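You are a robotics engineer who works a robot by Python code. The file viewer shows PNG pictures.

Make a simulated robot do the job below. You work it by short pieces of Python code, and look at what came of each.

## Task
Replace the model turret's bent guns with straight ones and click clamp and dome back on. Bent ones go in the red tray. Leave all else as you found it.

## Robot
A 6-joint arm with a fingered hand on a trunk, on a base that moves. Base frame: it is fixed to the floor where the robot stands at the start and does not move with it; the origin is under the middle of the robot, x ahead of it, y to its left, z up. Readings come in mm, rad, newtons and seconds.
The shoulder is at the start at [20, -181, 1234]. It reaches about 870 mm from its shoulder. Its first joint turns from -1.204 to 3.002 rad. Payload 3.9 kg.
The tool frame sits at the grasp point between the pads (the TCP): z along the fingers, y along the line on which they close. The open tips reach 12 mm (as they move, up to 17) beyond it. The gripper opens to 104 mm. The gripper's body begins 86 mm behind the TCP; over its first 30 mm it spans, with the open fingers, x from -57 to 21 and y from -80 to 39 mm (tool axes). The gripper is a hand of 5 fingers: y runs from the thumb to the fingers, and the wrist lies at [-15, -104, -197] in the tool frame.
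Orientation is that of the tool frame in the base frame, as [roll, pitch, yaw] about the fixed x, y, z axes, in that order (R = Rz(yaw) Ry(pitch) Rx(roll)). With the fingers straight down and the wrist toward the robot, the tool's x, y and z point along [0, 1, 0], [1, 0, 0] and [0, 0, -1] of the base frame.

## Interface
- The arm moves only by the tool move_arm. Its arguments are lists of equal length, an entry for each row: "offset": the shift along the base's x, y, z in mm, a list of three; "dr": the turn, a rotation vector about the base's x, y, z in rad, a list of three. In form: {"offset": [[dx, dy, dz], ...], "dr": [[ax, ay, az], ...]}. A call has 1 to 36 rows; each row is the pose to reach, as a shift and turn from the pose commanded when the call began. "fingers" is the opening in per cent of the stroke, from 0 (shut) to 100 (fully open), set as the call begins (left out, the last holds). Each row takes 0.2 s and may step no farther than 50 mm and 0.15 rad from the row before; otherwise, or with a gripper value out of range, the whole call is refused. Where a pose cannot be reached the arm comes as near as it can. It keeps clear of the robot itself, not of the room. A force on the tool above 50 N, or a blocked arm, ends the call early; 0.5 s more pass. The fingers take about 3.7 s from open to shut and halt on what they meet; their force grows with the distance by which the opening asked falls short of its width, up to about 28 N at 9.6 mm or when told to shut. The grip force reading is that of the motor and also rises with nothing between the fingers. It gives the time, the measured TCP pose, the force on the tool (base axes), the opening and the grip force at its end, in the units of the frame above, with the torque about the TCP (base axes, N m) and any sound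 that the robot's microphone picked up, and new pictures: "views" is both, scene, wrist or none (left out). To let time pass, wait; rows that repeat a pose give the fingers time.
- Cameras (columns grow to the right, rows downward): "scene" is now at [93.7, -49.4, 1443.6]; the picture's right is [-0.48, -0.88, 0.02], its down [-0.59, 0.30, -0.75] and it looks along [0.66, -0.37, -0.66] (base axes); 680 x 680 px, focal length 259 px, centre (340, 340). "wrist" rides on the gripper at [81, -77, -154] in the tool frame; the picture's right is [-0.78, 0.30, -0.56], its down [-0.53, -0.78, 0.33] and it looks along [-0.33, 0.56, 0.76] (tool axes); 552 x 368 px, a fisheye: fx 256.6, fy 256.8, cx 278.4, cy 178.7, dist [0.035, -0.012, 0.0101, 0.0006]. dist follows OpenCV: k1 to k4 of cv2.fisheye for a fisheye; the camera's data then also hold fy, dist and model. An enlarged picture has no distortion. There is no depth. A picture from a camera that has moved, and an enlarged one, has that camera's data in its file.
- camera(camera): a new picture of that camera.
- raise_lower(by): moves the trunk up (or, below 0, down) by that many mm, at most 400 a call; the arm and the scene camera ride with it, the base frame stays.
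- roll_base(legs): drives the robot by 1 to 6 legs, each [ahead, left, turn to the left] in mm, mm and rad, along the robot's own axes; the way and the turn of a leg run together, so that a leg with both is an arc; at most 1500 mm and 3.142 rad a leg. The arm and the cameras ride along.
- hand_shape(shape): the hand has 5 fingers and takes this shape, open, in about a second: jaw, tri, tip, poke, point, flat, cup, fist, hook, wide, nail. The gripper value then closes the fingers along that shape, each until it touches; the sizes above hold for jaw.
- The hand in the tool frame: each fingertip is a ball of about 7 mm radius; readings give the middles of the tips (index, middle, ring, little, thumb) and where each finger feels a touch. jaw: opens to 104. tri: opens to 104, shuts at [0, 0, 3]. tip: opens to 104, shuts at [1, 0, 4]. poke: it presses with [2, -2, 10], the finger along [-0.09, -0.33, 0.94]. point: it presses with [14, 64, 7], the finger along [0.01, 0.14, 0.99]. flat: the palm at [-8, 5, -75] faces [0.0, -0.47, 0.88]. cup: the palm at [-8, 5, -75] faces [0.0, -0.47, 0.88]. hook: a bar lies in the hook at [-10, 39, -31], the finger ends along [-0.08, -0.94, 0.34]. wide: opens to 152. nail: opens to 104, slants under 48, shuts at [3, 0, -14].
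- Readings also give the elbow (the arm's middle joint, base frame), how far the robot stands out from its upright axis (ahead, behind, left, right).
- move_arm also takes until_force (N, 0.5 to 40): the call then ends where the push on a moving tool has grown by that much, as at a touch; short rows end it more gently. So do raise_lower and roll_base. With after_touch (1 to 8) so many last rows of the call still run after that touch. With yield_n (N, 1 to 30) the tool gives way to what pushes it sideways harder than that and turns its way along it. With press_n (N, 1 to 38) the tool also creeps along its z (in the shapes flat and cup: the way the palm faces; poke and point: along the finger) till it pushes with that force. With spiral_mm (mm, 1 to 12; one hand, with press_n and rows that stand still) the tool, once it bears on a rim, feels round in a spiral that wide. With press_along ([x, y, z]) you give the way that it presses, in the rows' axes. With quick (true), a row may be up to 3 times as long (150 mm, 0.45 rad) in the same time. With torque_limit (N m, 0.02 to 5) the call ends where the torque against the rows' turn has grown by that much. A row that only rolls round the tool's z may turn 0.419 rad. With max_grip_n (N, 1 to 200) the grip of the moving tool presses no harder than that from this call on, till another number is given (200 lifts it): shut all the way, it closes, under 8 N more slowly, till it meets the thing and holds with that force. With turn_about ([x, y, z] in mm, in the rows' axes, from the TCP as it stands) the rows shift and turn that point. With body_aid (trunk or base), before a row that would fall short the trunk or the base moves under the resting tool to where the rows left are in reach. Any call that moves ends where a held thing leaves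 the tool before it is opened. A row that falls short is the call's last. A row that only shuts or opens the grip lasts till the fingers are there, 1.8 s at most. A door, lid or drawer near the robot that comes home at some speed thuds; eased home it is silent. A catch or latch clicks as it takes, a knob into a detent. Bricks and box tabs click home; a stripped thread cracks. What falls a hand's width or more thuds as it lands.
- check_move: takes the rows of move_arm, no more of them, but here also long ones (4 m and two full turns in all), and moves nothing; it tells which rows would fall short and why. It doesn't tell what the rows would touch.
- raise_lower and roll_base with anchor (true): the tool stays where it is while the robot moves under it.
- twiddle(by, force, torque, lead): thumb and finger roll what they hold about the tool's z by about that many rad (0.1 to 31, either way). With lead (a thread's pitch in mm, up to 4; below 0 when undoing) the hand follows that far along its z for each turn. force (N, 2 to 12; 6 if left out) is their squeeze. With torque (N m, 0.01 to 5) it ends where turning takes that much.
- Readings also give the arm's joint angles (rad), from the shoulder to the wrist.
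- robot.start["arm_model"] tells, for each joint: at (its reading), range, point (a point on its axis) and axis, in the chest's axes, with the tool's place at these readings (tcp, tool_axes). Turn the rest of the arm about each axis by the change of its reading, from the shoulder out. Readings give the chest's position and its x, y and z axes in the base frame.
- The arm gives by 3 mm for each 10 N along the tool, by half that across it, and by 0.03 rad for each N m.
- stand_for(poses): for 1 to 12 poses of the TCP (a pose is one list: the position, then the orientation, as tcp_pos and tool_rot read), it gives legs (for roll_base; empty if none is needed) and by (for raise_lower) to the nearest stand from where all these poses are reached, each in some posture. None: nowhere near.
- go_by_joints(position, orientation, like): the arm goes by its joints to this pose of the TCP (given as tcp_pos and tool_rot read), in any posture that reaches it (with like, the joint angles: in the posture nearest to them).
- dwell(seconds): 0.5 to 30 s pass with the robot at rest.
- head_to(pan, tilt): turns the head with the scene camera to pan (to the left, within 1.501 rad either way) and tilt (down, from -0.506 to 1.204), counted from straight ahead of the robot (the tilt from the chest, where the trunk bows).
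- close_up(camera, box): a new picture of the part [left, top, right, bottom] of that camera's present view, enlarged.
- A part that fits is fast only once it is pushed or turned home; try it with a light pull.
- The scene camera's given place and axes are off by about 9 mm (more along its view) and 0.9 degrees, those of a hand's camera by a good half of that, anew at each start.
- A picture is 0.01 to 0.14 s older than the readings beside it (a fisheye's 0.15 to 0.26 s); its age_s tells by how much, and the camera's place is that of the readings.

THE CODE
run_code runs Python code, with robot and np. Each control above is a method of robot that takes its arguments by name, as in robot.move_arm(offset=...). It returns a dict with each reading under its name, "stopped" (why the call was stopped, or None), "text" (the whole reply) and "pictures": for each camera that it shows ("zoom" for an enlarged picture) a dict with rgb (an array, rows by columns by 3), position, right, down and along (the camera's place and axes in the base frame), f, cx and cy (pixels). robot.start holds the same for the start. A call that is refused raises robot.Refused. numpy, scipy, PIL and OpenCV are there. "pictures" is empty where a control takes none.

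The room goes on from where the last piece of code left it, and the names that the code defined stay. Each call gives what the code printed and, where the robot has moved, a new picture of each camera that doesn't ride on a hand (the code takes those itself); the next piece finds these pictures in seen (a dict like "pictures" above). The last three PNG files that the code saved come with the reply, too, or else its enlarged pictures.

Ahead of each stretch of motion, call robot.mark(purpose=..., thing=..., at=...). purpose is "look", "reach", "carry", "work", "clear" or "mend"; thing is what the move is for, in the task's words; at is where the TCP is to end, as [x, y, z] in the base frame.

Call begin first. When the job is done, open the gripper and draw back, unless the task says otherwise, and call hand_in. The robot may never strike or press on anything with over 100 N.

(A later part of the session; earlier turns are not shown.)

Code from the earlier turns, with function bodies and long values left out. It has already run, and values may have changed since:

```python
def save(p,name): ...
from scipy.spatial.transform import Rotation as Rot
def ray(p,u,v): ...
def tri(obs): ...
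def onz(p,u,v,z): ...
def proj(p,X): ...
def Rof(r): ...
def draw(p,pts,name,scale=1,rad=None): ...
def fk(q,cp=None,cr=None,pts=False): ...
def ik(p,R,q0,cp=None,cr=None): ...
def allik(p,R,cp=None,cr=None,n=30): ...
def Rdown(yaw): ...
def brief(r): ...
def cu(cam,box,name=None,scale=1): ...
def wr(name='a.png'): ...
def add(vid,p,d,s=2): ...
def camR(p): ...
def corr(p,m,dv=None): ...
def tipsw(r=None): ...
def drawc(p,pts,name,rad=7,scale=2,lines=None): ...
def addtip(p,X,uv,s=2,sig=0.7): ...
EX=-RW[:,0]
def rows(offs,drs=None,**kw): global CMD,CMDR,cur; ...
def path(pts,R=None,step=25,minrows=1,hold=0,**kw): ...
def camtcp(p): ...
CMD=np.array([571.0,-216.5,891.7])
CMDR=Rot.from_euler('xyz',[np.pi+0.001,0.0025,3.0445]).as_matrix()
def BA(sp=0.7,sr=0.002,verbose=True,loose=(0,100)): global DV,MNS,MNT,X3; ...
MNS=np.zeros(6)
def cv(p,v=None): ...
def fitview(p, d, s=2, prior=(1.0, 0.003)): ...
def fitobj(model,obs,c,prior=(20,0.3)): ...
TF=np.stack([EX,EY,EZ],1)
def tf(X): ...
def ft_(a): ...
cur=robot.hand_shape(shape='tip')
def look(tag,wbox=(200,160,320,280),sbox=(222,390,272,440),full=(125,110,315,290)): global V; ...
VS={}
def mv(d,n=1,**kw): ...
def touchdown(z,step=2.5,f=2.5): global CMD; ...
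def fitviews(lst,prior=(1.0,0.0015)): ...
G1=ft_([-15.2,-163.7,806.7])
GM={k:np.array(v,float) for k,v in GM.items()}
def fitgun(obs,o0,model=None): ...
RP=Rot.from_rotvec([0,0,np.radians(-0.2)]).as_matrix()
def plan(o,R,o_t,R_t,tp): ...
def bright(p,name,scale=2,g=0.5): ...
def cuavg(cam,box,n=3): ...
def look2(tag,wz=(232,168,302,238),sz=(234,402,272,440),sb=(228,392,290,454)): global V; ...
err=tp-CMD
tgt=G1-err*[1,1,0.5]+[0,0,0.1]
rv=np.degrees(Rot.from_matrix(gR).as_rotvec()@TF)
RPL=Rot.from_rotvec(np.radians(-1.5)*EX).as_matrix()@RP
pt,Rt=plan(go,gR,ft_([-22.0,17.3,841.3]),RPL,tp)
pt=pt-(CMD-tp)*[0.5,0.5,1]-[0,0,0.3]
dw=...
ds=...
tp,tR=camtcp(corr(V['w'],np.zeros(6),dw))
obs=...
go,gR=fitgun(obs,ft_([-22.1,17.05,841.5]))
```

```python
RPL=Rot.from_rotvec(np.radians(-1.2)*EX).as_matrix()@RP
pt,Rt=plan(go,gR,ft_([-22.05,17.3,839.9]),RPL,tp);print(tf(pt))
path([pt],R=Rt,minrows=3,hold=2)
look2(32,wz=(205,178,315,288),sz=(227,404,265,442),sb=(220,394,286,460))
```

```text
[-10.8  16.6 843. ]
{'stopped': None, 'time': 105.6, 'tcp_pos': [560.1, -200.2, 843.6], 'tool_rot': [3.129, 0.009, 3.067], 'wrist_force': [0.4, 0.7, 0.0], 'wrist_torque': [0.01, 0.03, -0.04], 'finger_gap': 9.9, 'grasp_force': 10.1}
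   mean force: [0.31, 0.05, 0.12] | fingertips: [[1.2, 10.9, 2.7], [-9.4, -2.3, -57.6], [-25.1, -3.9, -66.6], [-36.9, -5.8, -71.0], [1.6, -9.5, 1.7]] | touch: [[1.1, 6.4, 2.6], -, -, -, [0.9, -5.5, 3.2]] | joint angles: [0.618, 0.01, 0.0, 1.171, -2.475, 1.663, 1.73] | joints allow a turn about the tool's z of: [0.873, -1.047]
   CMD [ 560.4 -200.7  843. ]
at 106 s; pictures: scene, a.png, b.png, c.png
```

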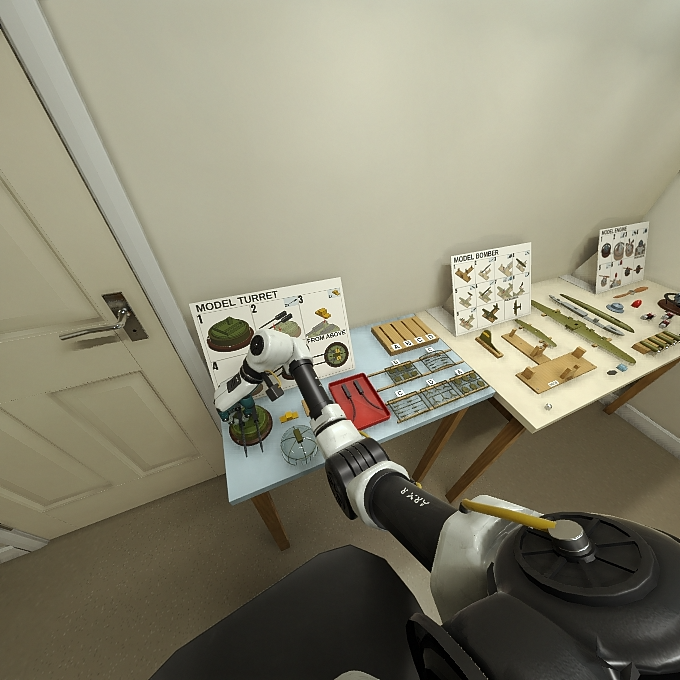

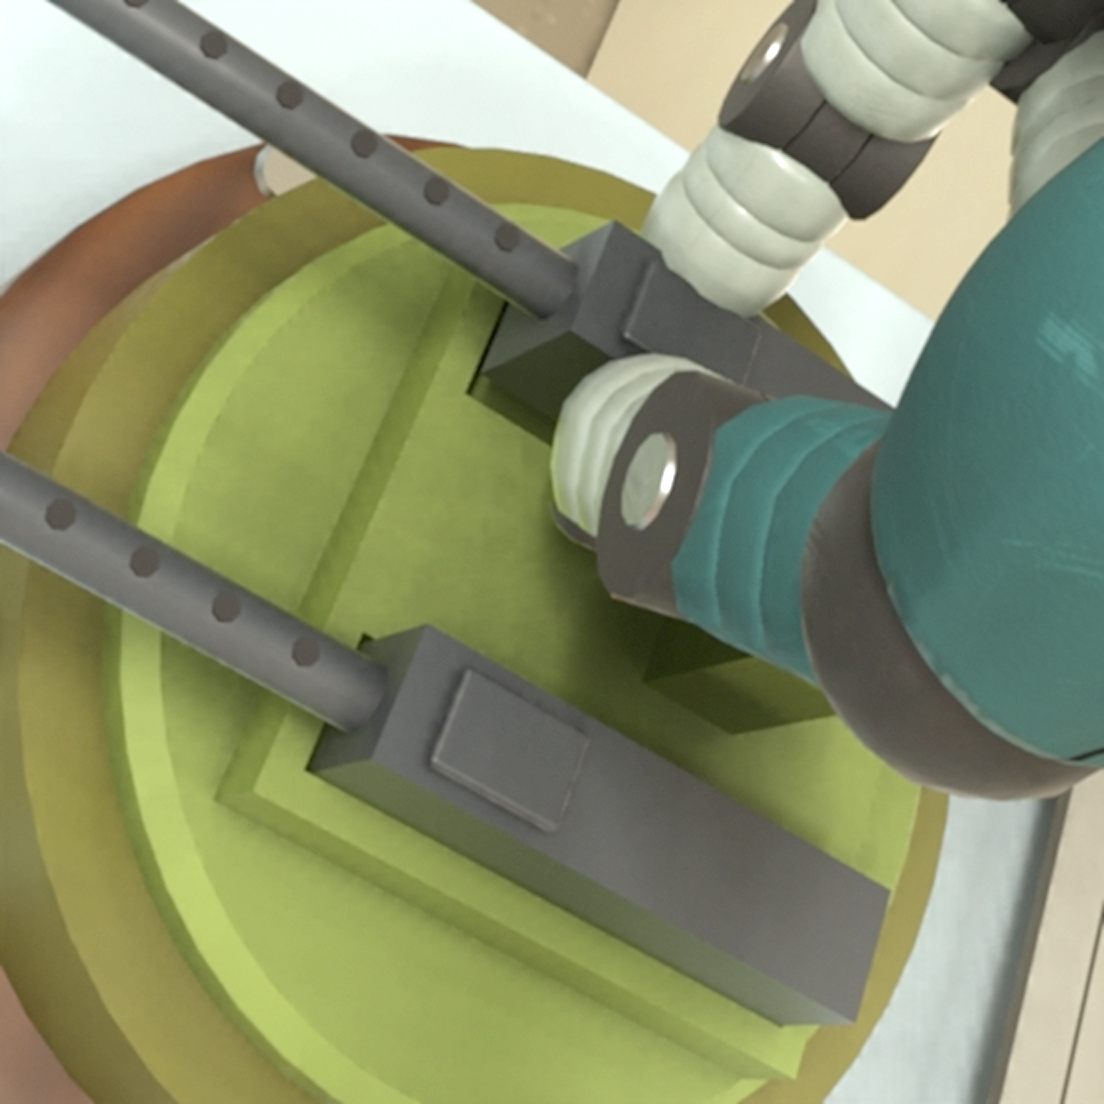

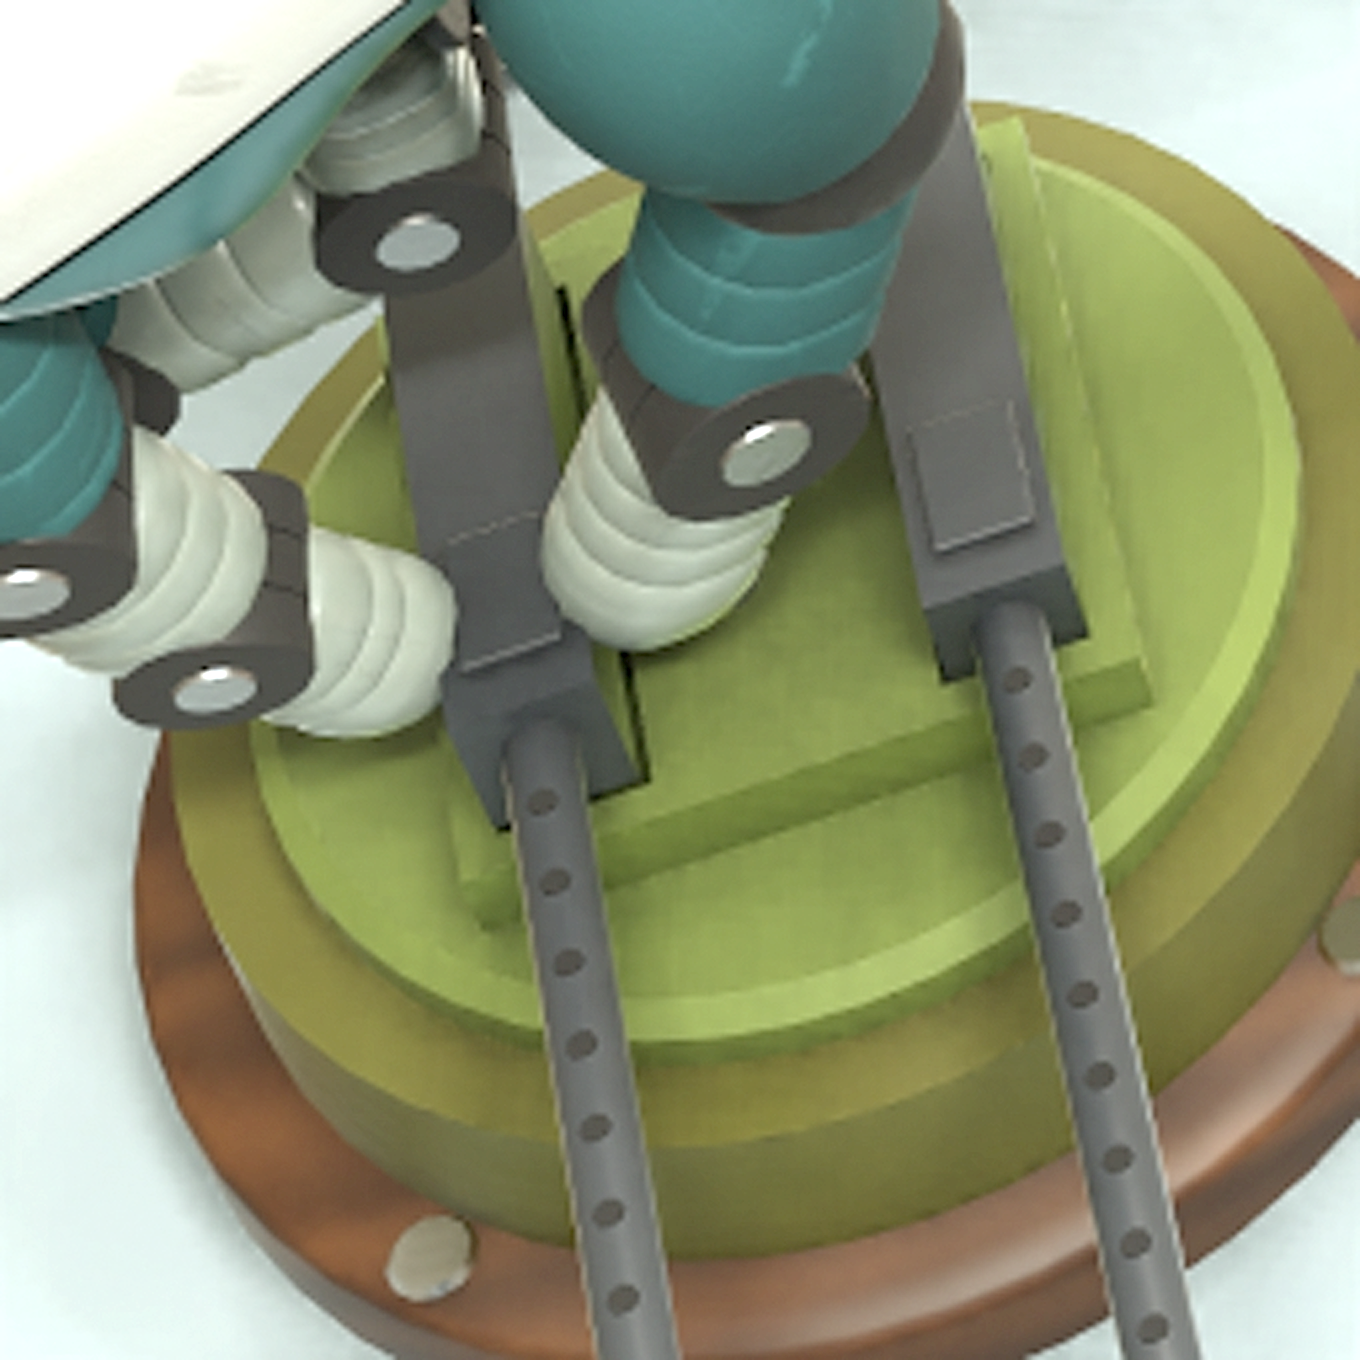

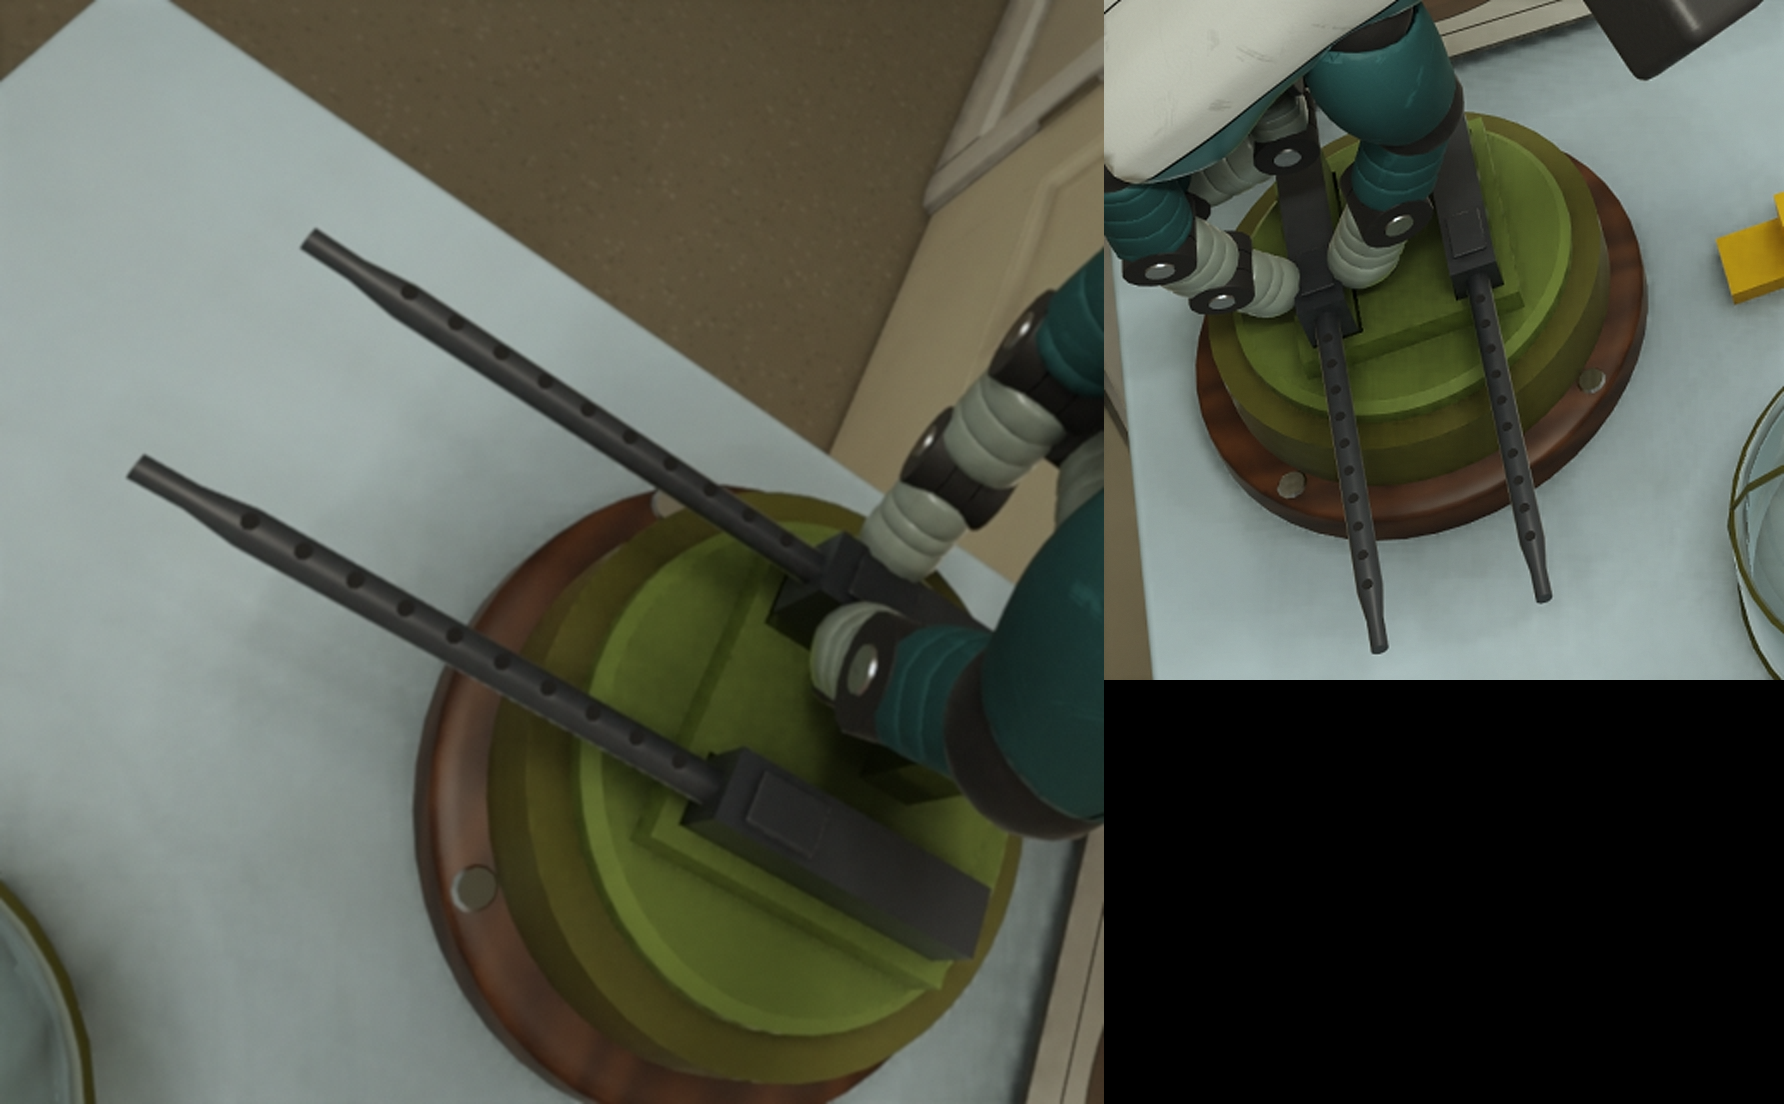

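```python
dw=fitviews([(V['zz'],{'qLFR':(467,393),'qRFL':(362,634),'qRFR':(305,770),'pFR':(253,792),'pFRb':(216,801),'qRBR':(781,1025)},2),(V['w'],{'s2':(474,888)},2)])
ds=fitviews([(V['ss'],{'qLFR':(651,780),'qRFL':(942,683),'qRFR':(1088,634),'pFL':(461,881),'s1':(429,1257),'pBR':(1018,117),'qLBR':(565,285)},2)])
tp,tR=camtcp(corr(V['w'],np.zeros(6),dw));print(tf(tp),tf(CMD))
obs=[(corr(V['zz'],MNT,dw),{'FL':(614,220),'FR':(571,331),'FRb':(481,372),'h10':(507,237),'h9':(436,190),'h8':(364,143),'h6':(213,43)},2),(corr(V['w'],MNT,dw),{'tip':(308,237),'h1':(409,291)},2),(corr(V['ss'],MNS,ds),{'h10':(542,801),'h9':(555,881),'h8':(568,962),'h4':(623,1299),'FRb':(638,775),'FL':(449,726)},2),(corr(V['s'],MNS,ds),{'tip':(1380-1104,649),'h1':(1368-1104,583)},1)]
go,gR=fitgun(obs,ft_([-22.1,17.05,840]))
print({k:tf(go+gR@TF@v) for k,v in {'FRb':GM['FRb'],'FLb':GM['FLb'],'BRb':GM['FRb']+[48,0,0],'BLb':GM['FLb']+[48,0,0]}.items()})
X,e=tri([(corr(V['zz'],MNT,dw),481/2,372/2),(corr(V['ss'],MNS,ds),638/2,775/2)]);print('FRb',tf(X),e)
X,e=tri([(corr(V['zz'],MNT,dw),467/2,393/2),(corr(V['ss'],MNS,ds),651/2,780/2)]);print('qLFR',tf(X),e)
```

```text
view corr [-0.2  2.2  0.8] [ 1.  -0.1 -0.6] [0.1 0.4 0.3 0.7 1.3 1.2 0.6]
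view corr [-0.1 -0.1  0.1] [-0.1  0.1 -0.2] [0.1 0.3 0.4 0.3 0.3 0.2 0.4]
[-11.9  17.3 843.3] [-10.8  16.6 843. ]
obj shift [-1.   0.7  1.1] rot deg [-1.   0.2 -0.5] [0.1 0.2 0.2 0.3 0.3 0.3 0.3 0.4 0.4 0.2 0.3 0.3 0.3 0.3 0.3 0.4 0.4]
origin [-23.2  17.7 841.1] rot (turret axes) deg [-1.04  0.07 -0.47]
{'FRb': array([-23.2,  11.9, 826.7]), 'FLb': array([-23.2,  22.9, 826.5]), 'BRb': array([ 24.8,  11.5, 826.6]), 'BLb': array([ 24.8,  22.5, 826.4])}
FRb [-23.3  11.9 826.8] [0.2, 0.2]
qLFR [-22.3  11.2 823.7] [0.0, 0.0]
at 106 s; pictures: none, as the robot has not moved
```

```python
path([CMD+TF@[1.1,-0.35,-2.0]],minrows=2,hold=2)
look2(33,wz=(205,178,315,288),sz=(227,404,265,442),sb=(220,394,286,460))
```

```text
{'stopped': None, 'time': 106.5, 'tcp_pos': [562.1, -200.5, 842.1], 'tool_rot': [3.129, 0.01, 3.067], 'wrist_force': [-1.3, -0.1, 0.7], 'wrist_torque': [-0.02, 0.01, 0.01], 'finger_gap': 9.9, 'grasp_force': 10.0}
   mean force: [-0.45, 0.07, 0.03] | fingertips: [[1.2, 10.9, 2.7], [-9.4, -2.3, -57.6], [-25.1, -3.9, -66.6], [-36.9, -5.8, -71.0], [1.6, -9.5, 1.7]] | touch: [[1.0, 5.9, 3.0], -, -, -, [1.0, -4.9, 3.1]] | joint angles: [0.623, 0.012, 0.0, 1.157, -2.475, 1.656, 1.724] | joints allow a turn about the tool's z of: [0.873, -1.047]
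   CMD [ 561.4 -201.2  841. ]
at 107 s; pictures: scene, a.png, b.png, c.png
```

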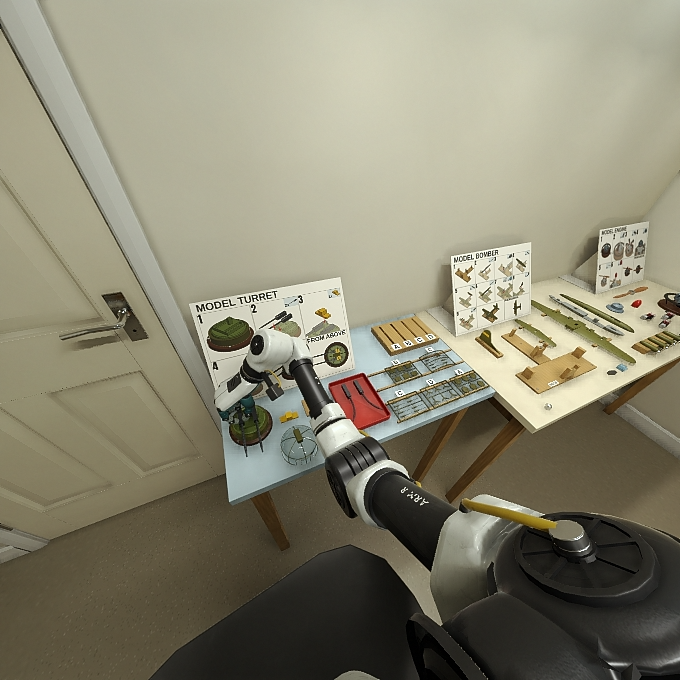

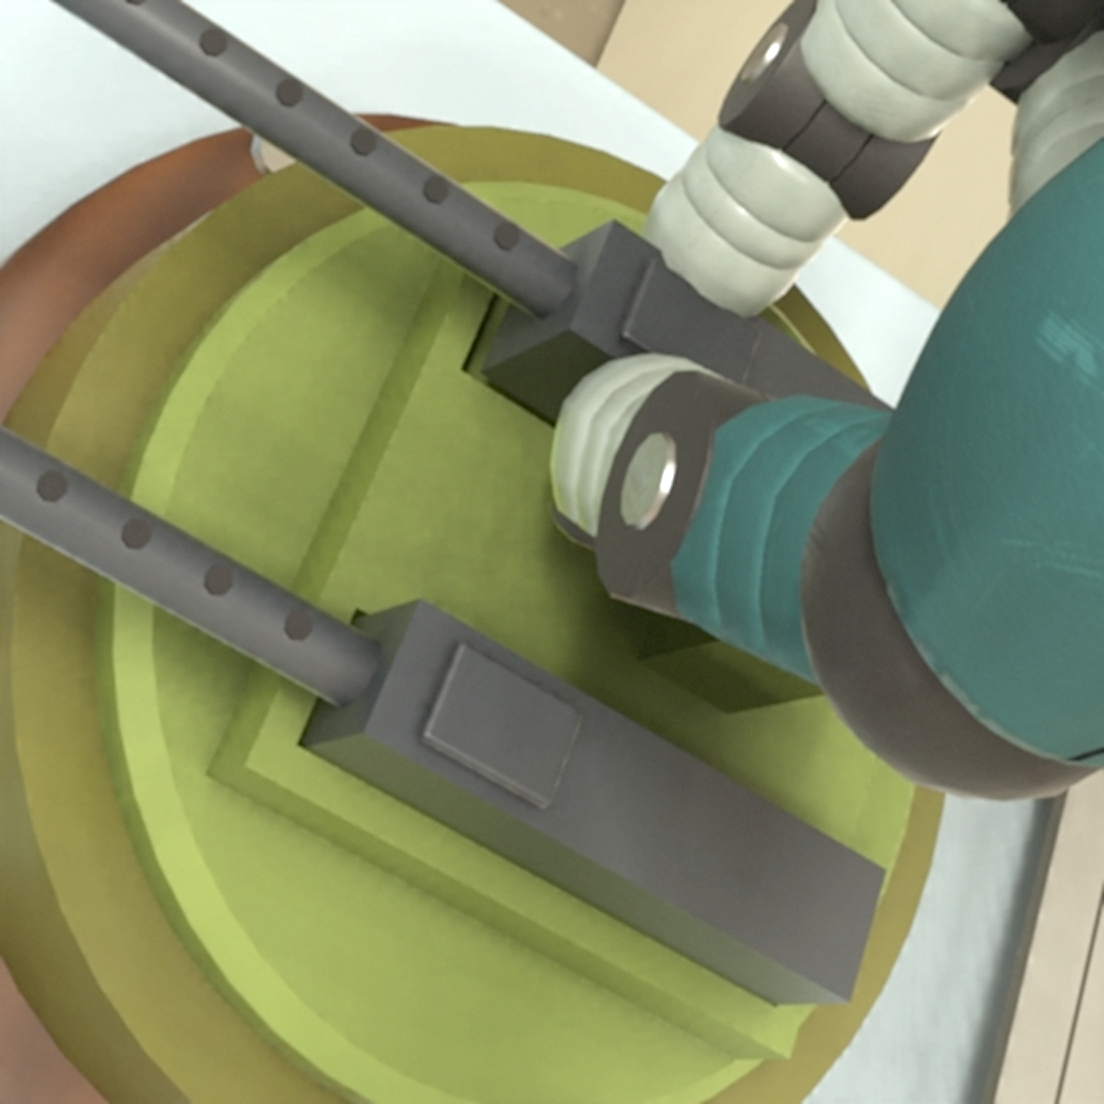

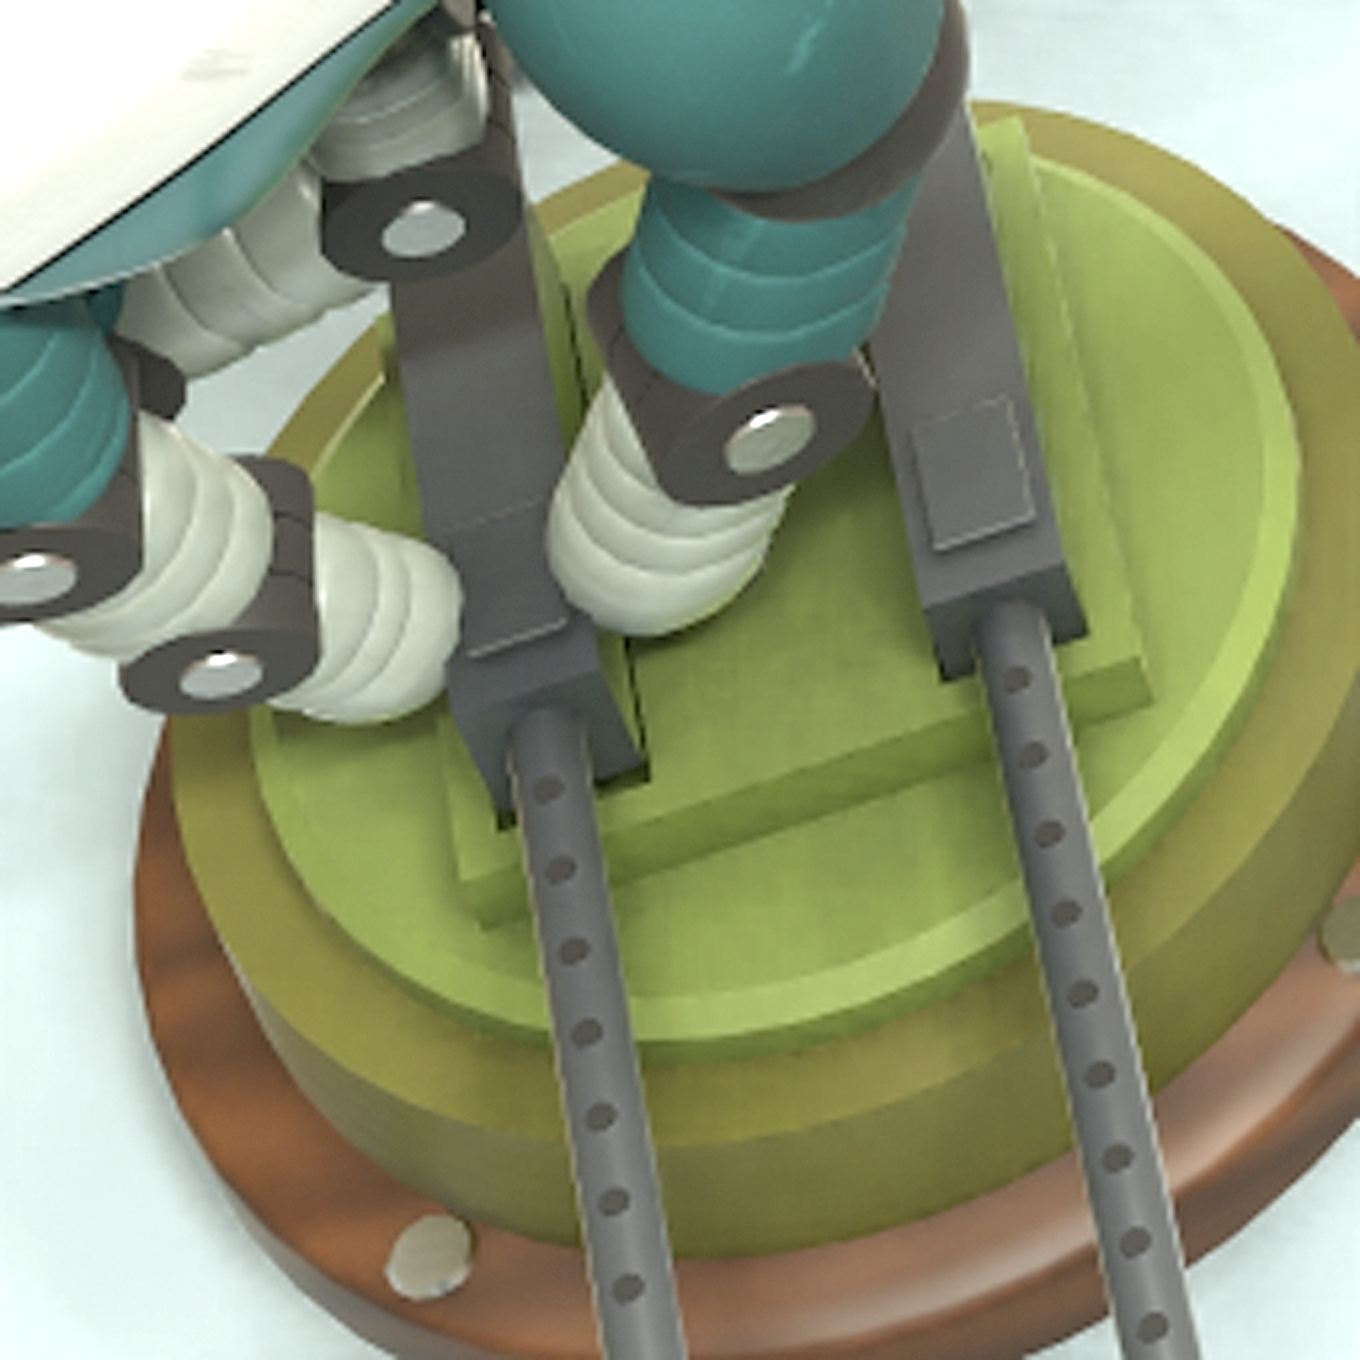

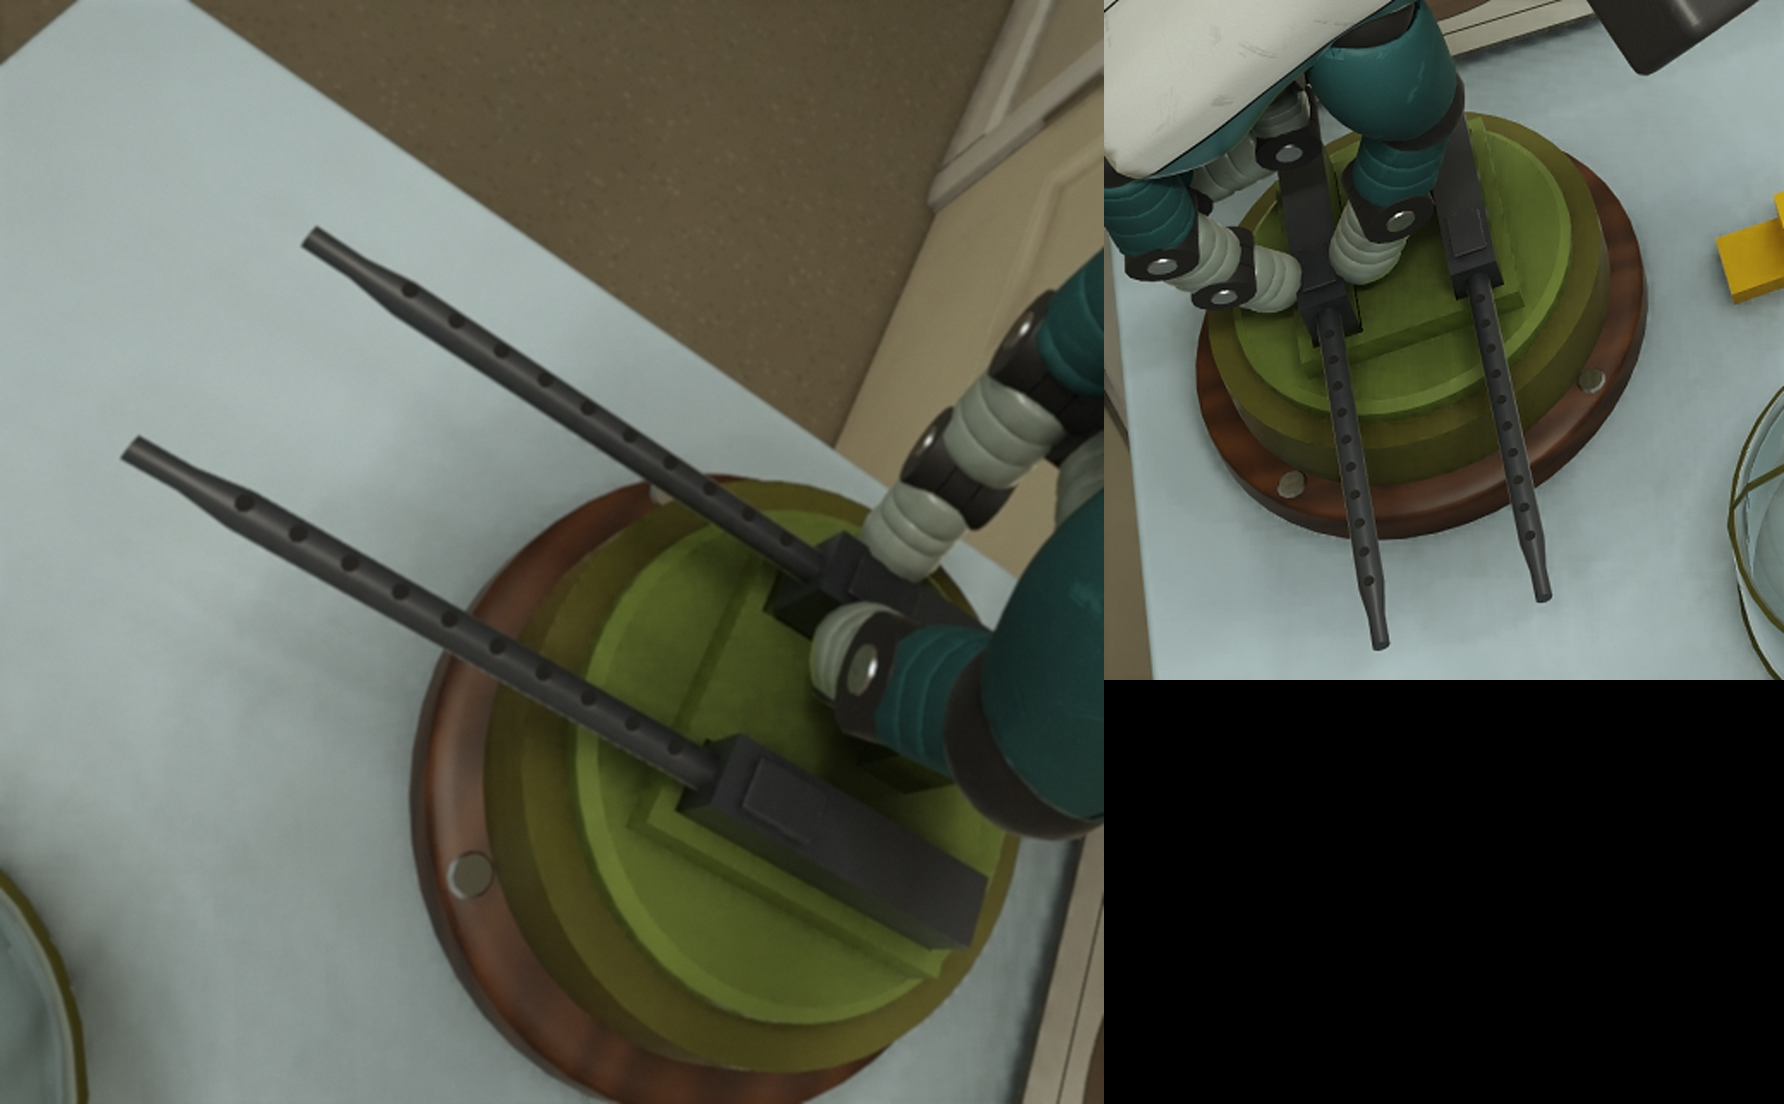

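```python
dw=fitviews([(V['zz'],{'qLFR':(461,371),'qRFL':(355,609),'qRFR':(297,745),'pFR':(245,766),'pFRb':(208,774),'qRBR':(776,1006)},2),(V['w'],{'s2':(469,875)},2)])
tp,tR=camtcp(corr(V['w'],np.zeros(6),dw));print(tf(tp),tf(CMD))
obs=[(corr(V['zz'],MNT,dw),{'FL':(614,220),'FR':(571,331),'FRb':(481,372),'h10':(506,236),'h9':(435,189),'h8':(363,141),'h6':(213,41)},2),(corr(V['w'],MNT,dw),{'tip':(309,236),'h1':(410,289)},2),(corr(V['ss'],MNS,ds),{'h10':(548,787),'h9':(561,868),'h8':(574,950),'h4':(628,1288),'FRb':(644,762),'FL':(455,713)},2),(corr(V['s'],MNS,ds),{'tip':(1381-1104,646),'h1':(1369-1104,580)},1)]
go,gR=fitgun(obs,ft_([-22.1,17.05,840]))
print({k:tf(go+gR@TF@v) for k,v in {'FRb':GM['FRb'],'FLb':GM['FLb'],'BRb':GM['FRb']+[48,0,0],'BLb':GM['FLb']+[48,0,0]}.items()})
X,e=tri([(corr(V['zz'],MNT,dw),481/2,372/2),(corr(V['ss'],MNS,ds),644/2,762/2)]);print('FRb',tf(X),e)
X,e=tri([(corr(V['zz'],MNT,dw),461/2,371/2),(corr(V['ss'],MNS,ds),651/2,780/2)]);print('qLFR',tf(X),e)
for t in (26,27,28,31,32,33):
    r=VS[t]['r'];p,R=fk(np.array(r['joint angles']),np.array(r['chest position']),np.array(r['chest axes']).T);print(t,tf(VS[t]['cmd']),tf(p),tf(r['tcp_pos']),tf(camtcp(VS[t]['w'])[0]),r['chest position'])
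```

```text
view corr [-0.6  0.4  0.8] [ 0.2 -0.2  0.7] [1.1 0.2 0.3 0.6 1.3 0.1 0.9]
[-10.1  16.2 842.2] [ -9.7  16.2 841. ]
obj shift [ 0.8 -0.  -0.7] rot deg [-1.  -0.5 -0.9] [0.3 0.4 0.2 0.3 0.3 0.3 0.3 0.4 0.4 0.1 0.2 0.3 0.3 0.3 0.2 0.6 0.4]
origin [-21.3  17.1 839.3] rot (turret axes) deg [-0.96 -0.55 -0.88]
{'FRb': array([-21.2,  11.4, 824.9]), 'FLb': array([-21. ,  22.4, 824.7]), 'BRb': array([ 26.8,  10.6, 825.3]), 'BLb': array([ 26.9,  21.6, 825.2])}
FRb [-20.9  11.5 824.3] [0.2, 0.2]
qLFR [-22.1  11.3 823.1] [0.1, 0.1]
26 [-12.  -16.9 842.7] [-12.9 -15.2 843.6] [-11.7 -17.4 840.9] [-10.7 -17.4 841.4] [21.7, -171.4, 1239.5]
27 [-11.  -16.7 840.9] [-11.5 -15.6 842.5] [-11.  -17.1 841. ] [-11.4 -17.6 838.5] [21.8, -171.4, 1239.5]
28 [-11.  -16.4 835.1] [-12.5 -15.  837.1] [-12.4 -17.5 836.8] [-12.8 -17.2 834.8] [21.4, -171.4, 1239.5]
31 [-12.   16.6 844.9] [-12.6  18.3 847.8] [-12.8  15.9 845.4] [-12.6  15.4 844.4] [21.7, -171.4, 1239.3]
32 [-10.8  16.6 843. ] [-12.2  19.1 845.3] [-11.2  17.1 843.6] [-11.5  15.  842.4] [21.8, -171.4, 1239.3]
33 [ -9.7  16.2 841. ] [-10.2  18.1 843.6] [ -9.1  16.9 842.1] [ -9.4  15.8 841.3] [21.5, -171.4, 1239.3]
at 107 s; pictures: none, as the robot has not moved
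```

```python
t=CMD+TF@[-0.7,0.25,-6.0]
path([CMD+TF@[-0.7,0.25,-0.6],t],step=[1.2,1.1],until_force=3,hold=1)
if cur['stopped']: CMD[:2]=t[:2]
look2(34,wz=(205,178,315,288),sz=(227,404,265,442),sb=(220,394,286,460))
```

```text
{'stopped': "stopped in row 7: the force on the tool changed by as much as was asked; the commanded pose now lies on the row's line, as far along as the tool got", 'time': 108.4, 'tcp_pos': [560.0, -201.4, 837.5], 'tool_rot': [3.129, 0.01, 3.067], 'wrist_force': [-1.0, 0.5, 0.8], 'wrist_torque': [-0.01, 0.0, 0.01], 'finger_gap': 8.2, 'grasp_force': 10.4}
   fingertips: [[1.3, 10.3, 3.8], [-9.4, -2.3, -57.6], [-25.1, -3.9, -66.6], [-36.9, -5.8, -71.0], [1.6, -9.5, 1.7]] | touch: [[0.6, 6.2, 4.6], -, -, -, [1.4, -4.5, 2.7]] | joint angles: [0.614, 0.012, 0.0, 1.159, -2.473, 1.651, 1.721] | joints allow a turn about the tool's z of: [0.873, -1.047] | stopped in row 7: the force on the tool changed by as much as was asked; the commanded pose now lies on the row's line, as far along as the tool got
   CMD [ 560.  -201.4  837.5]
at 108 s; pictures: scene, a.png, b.png, c.png
```

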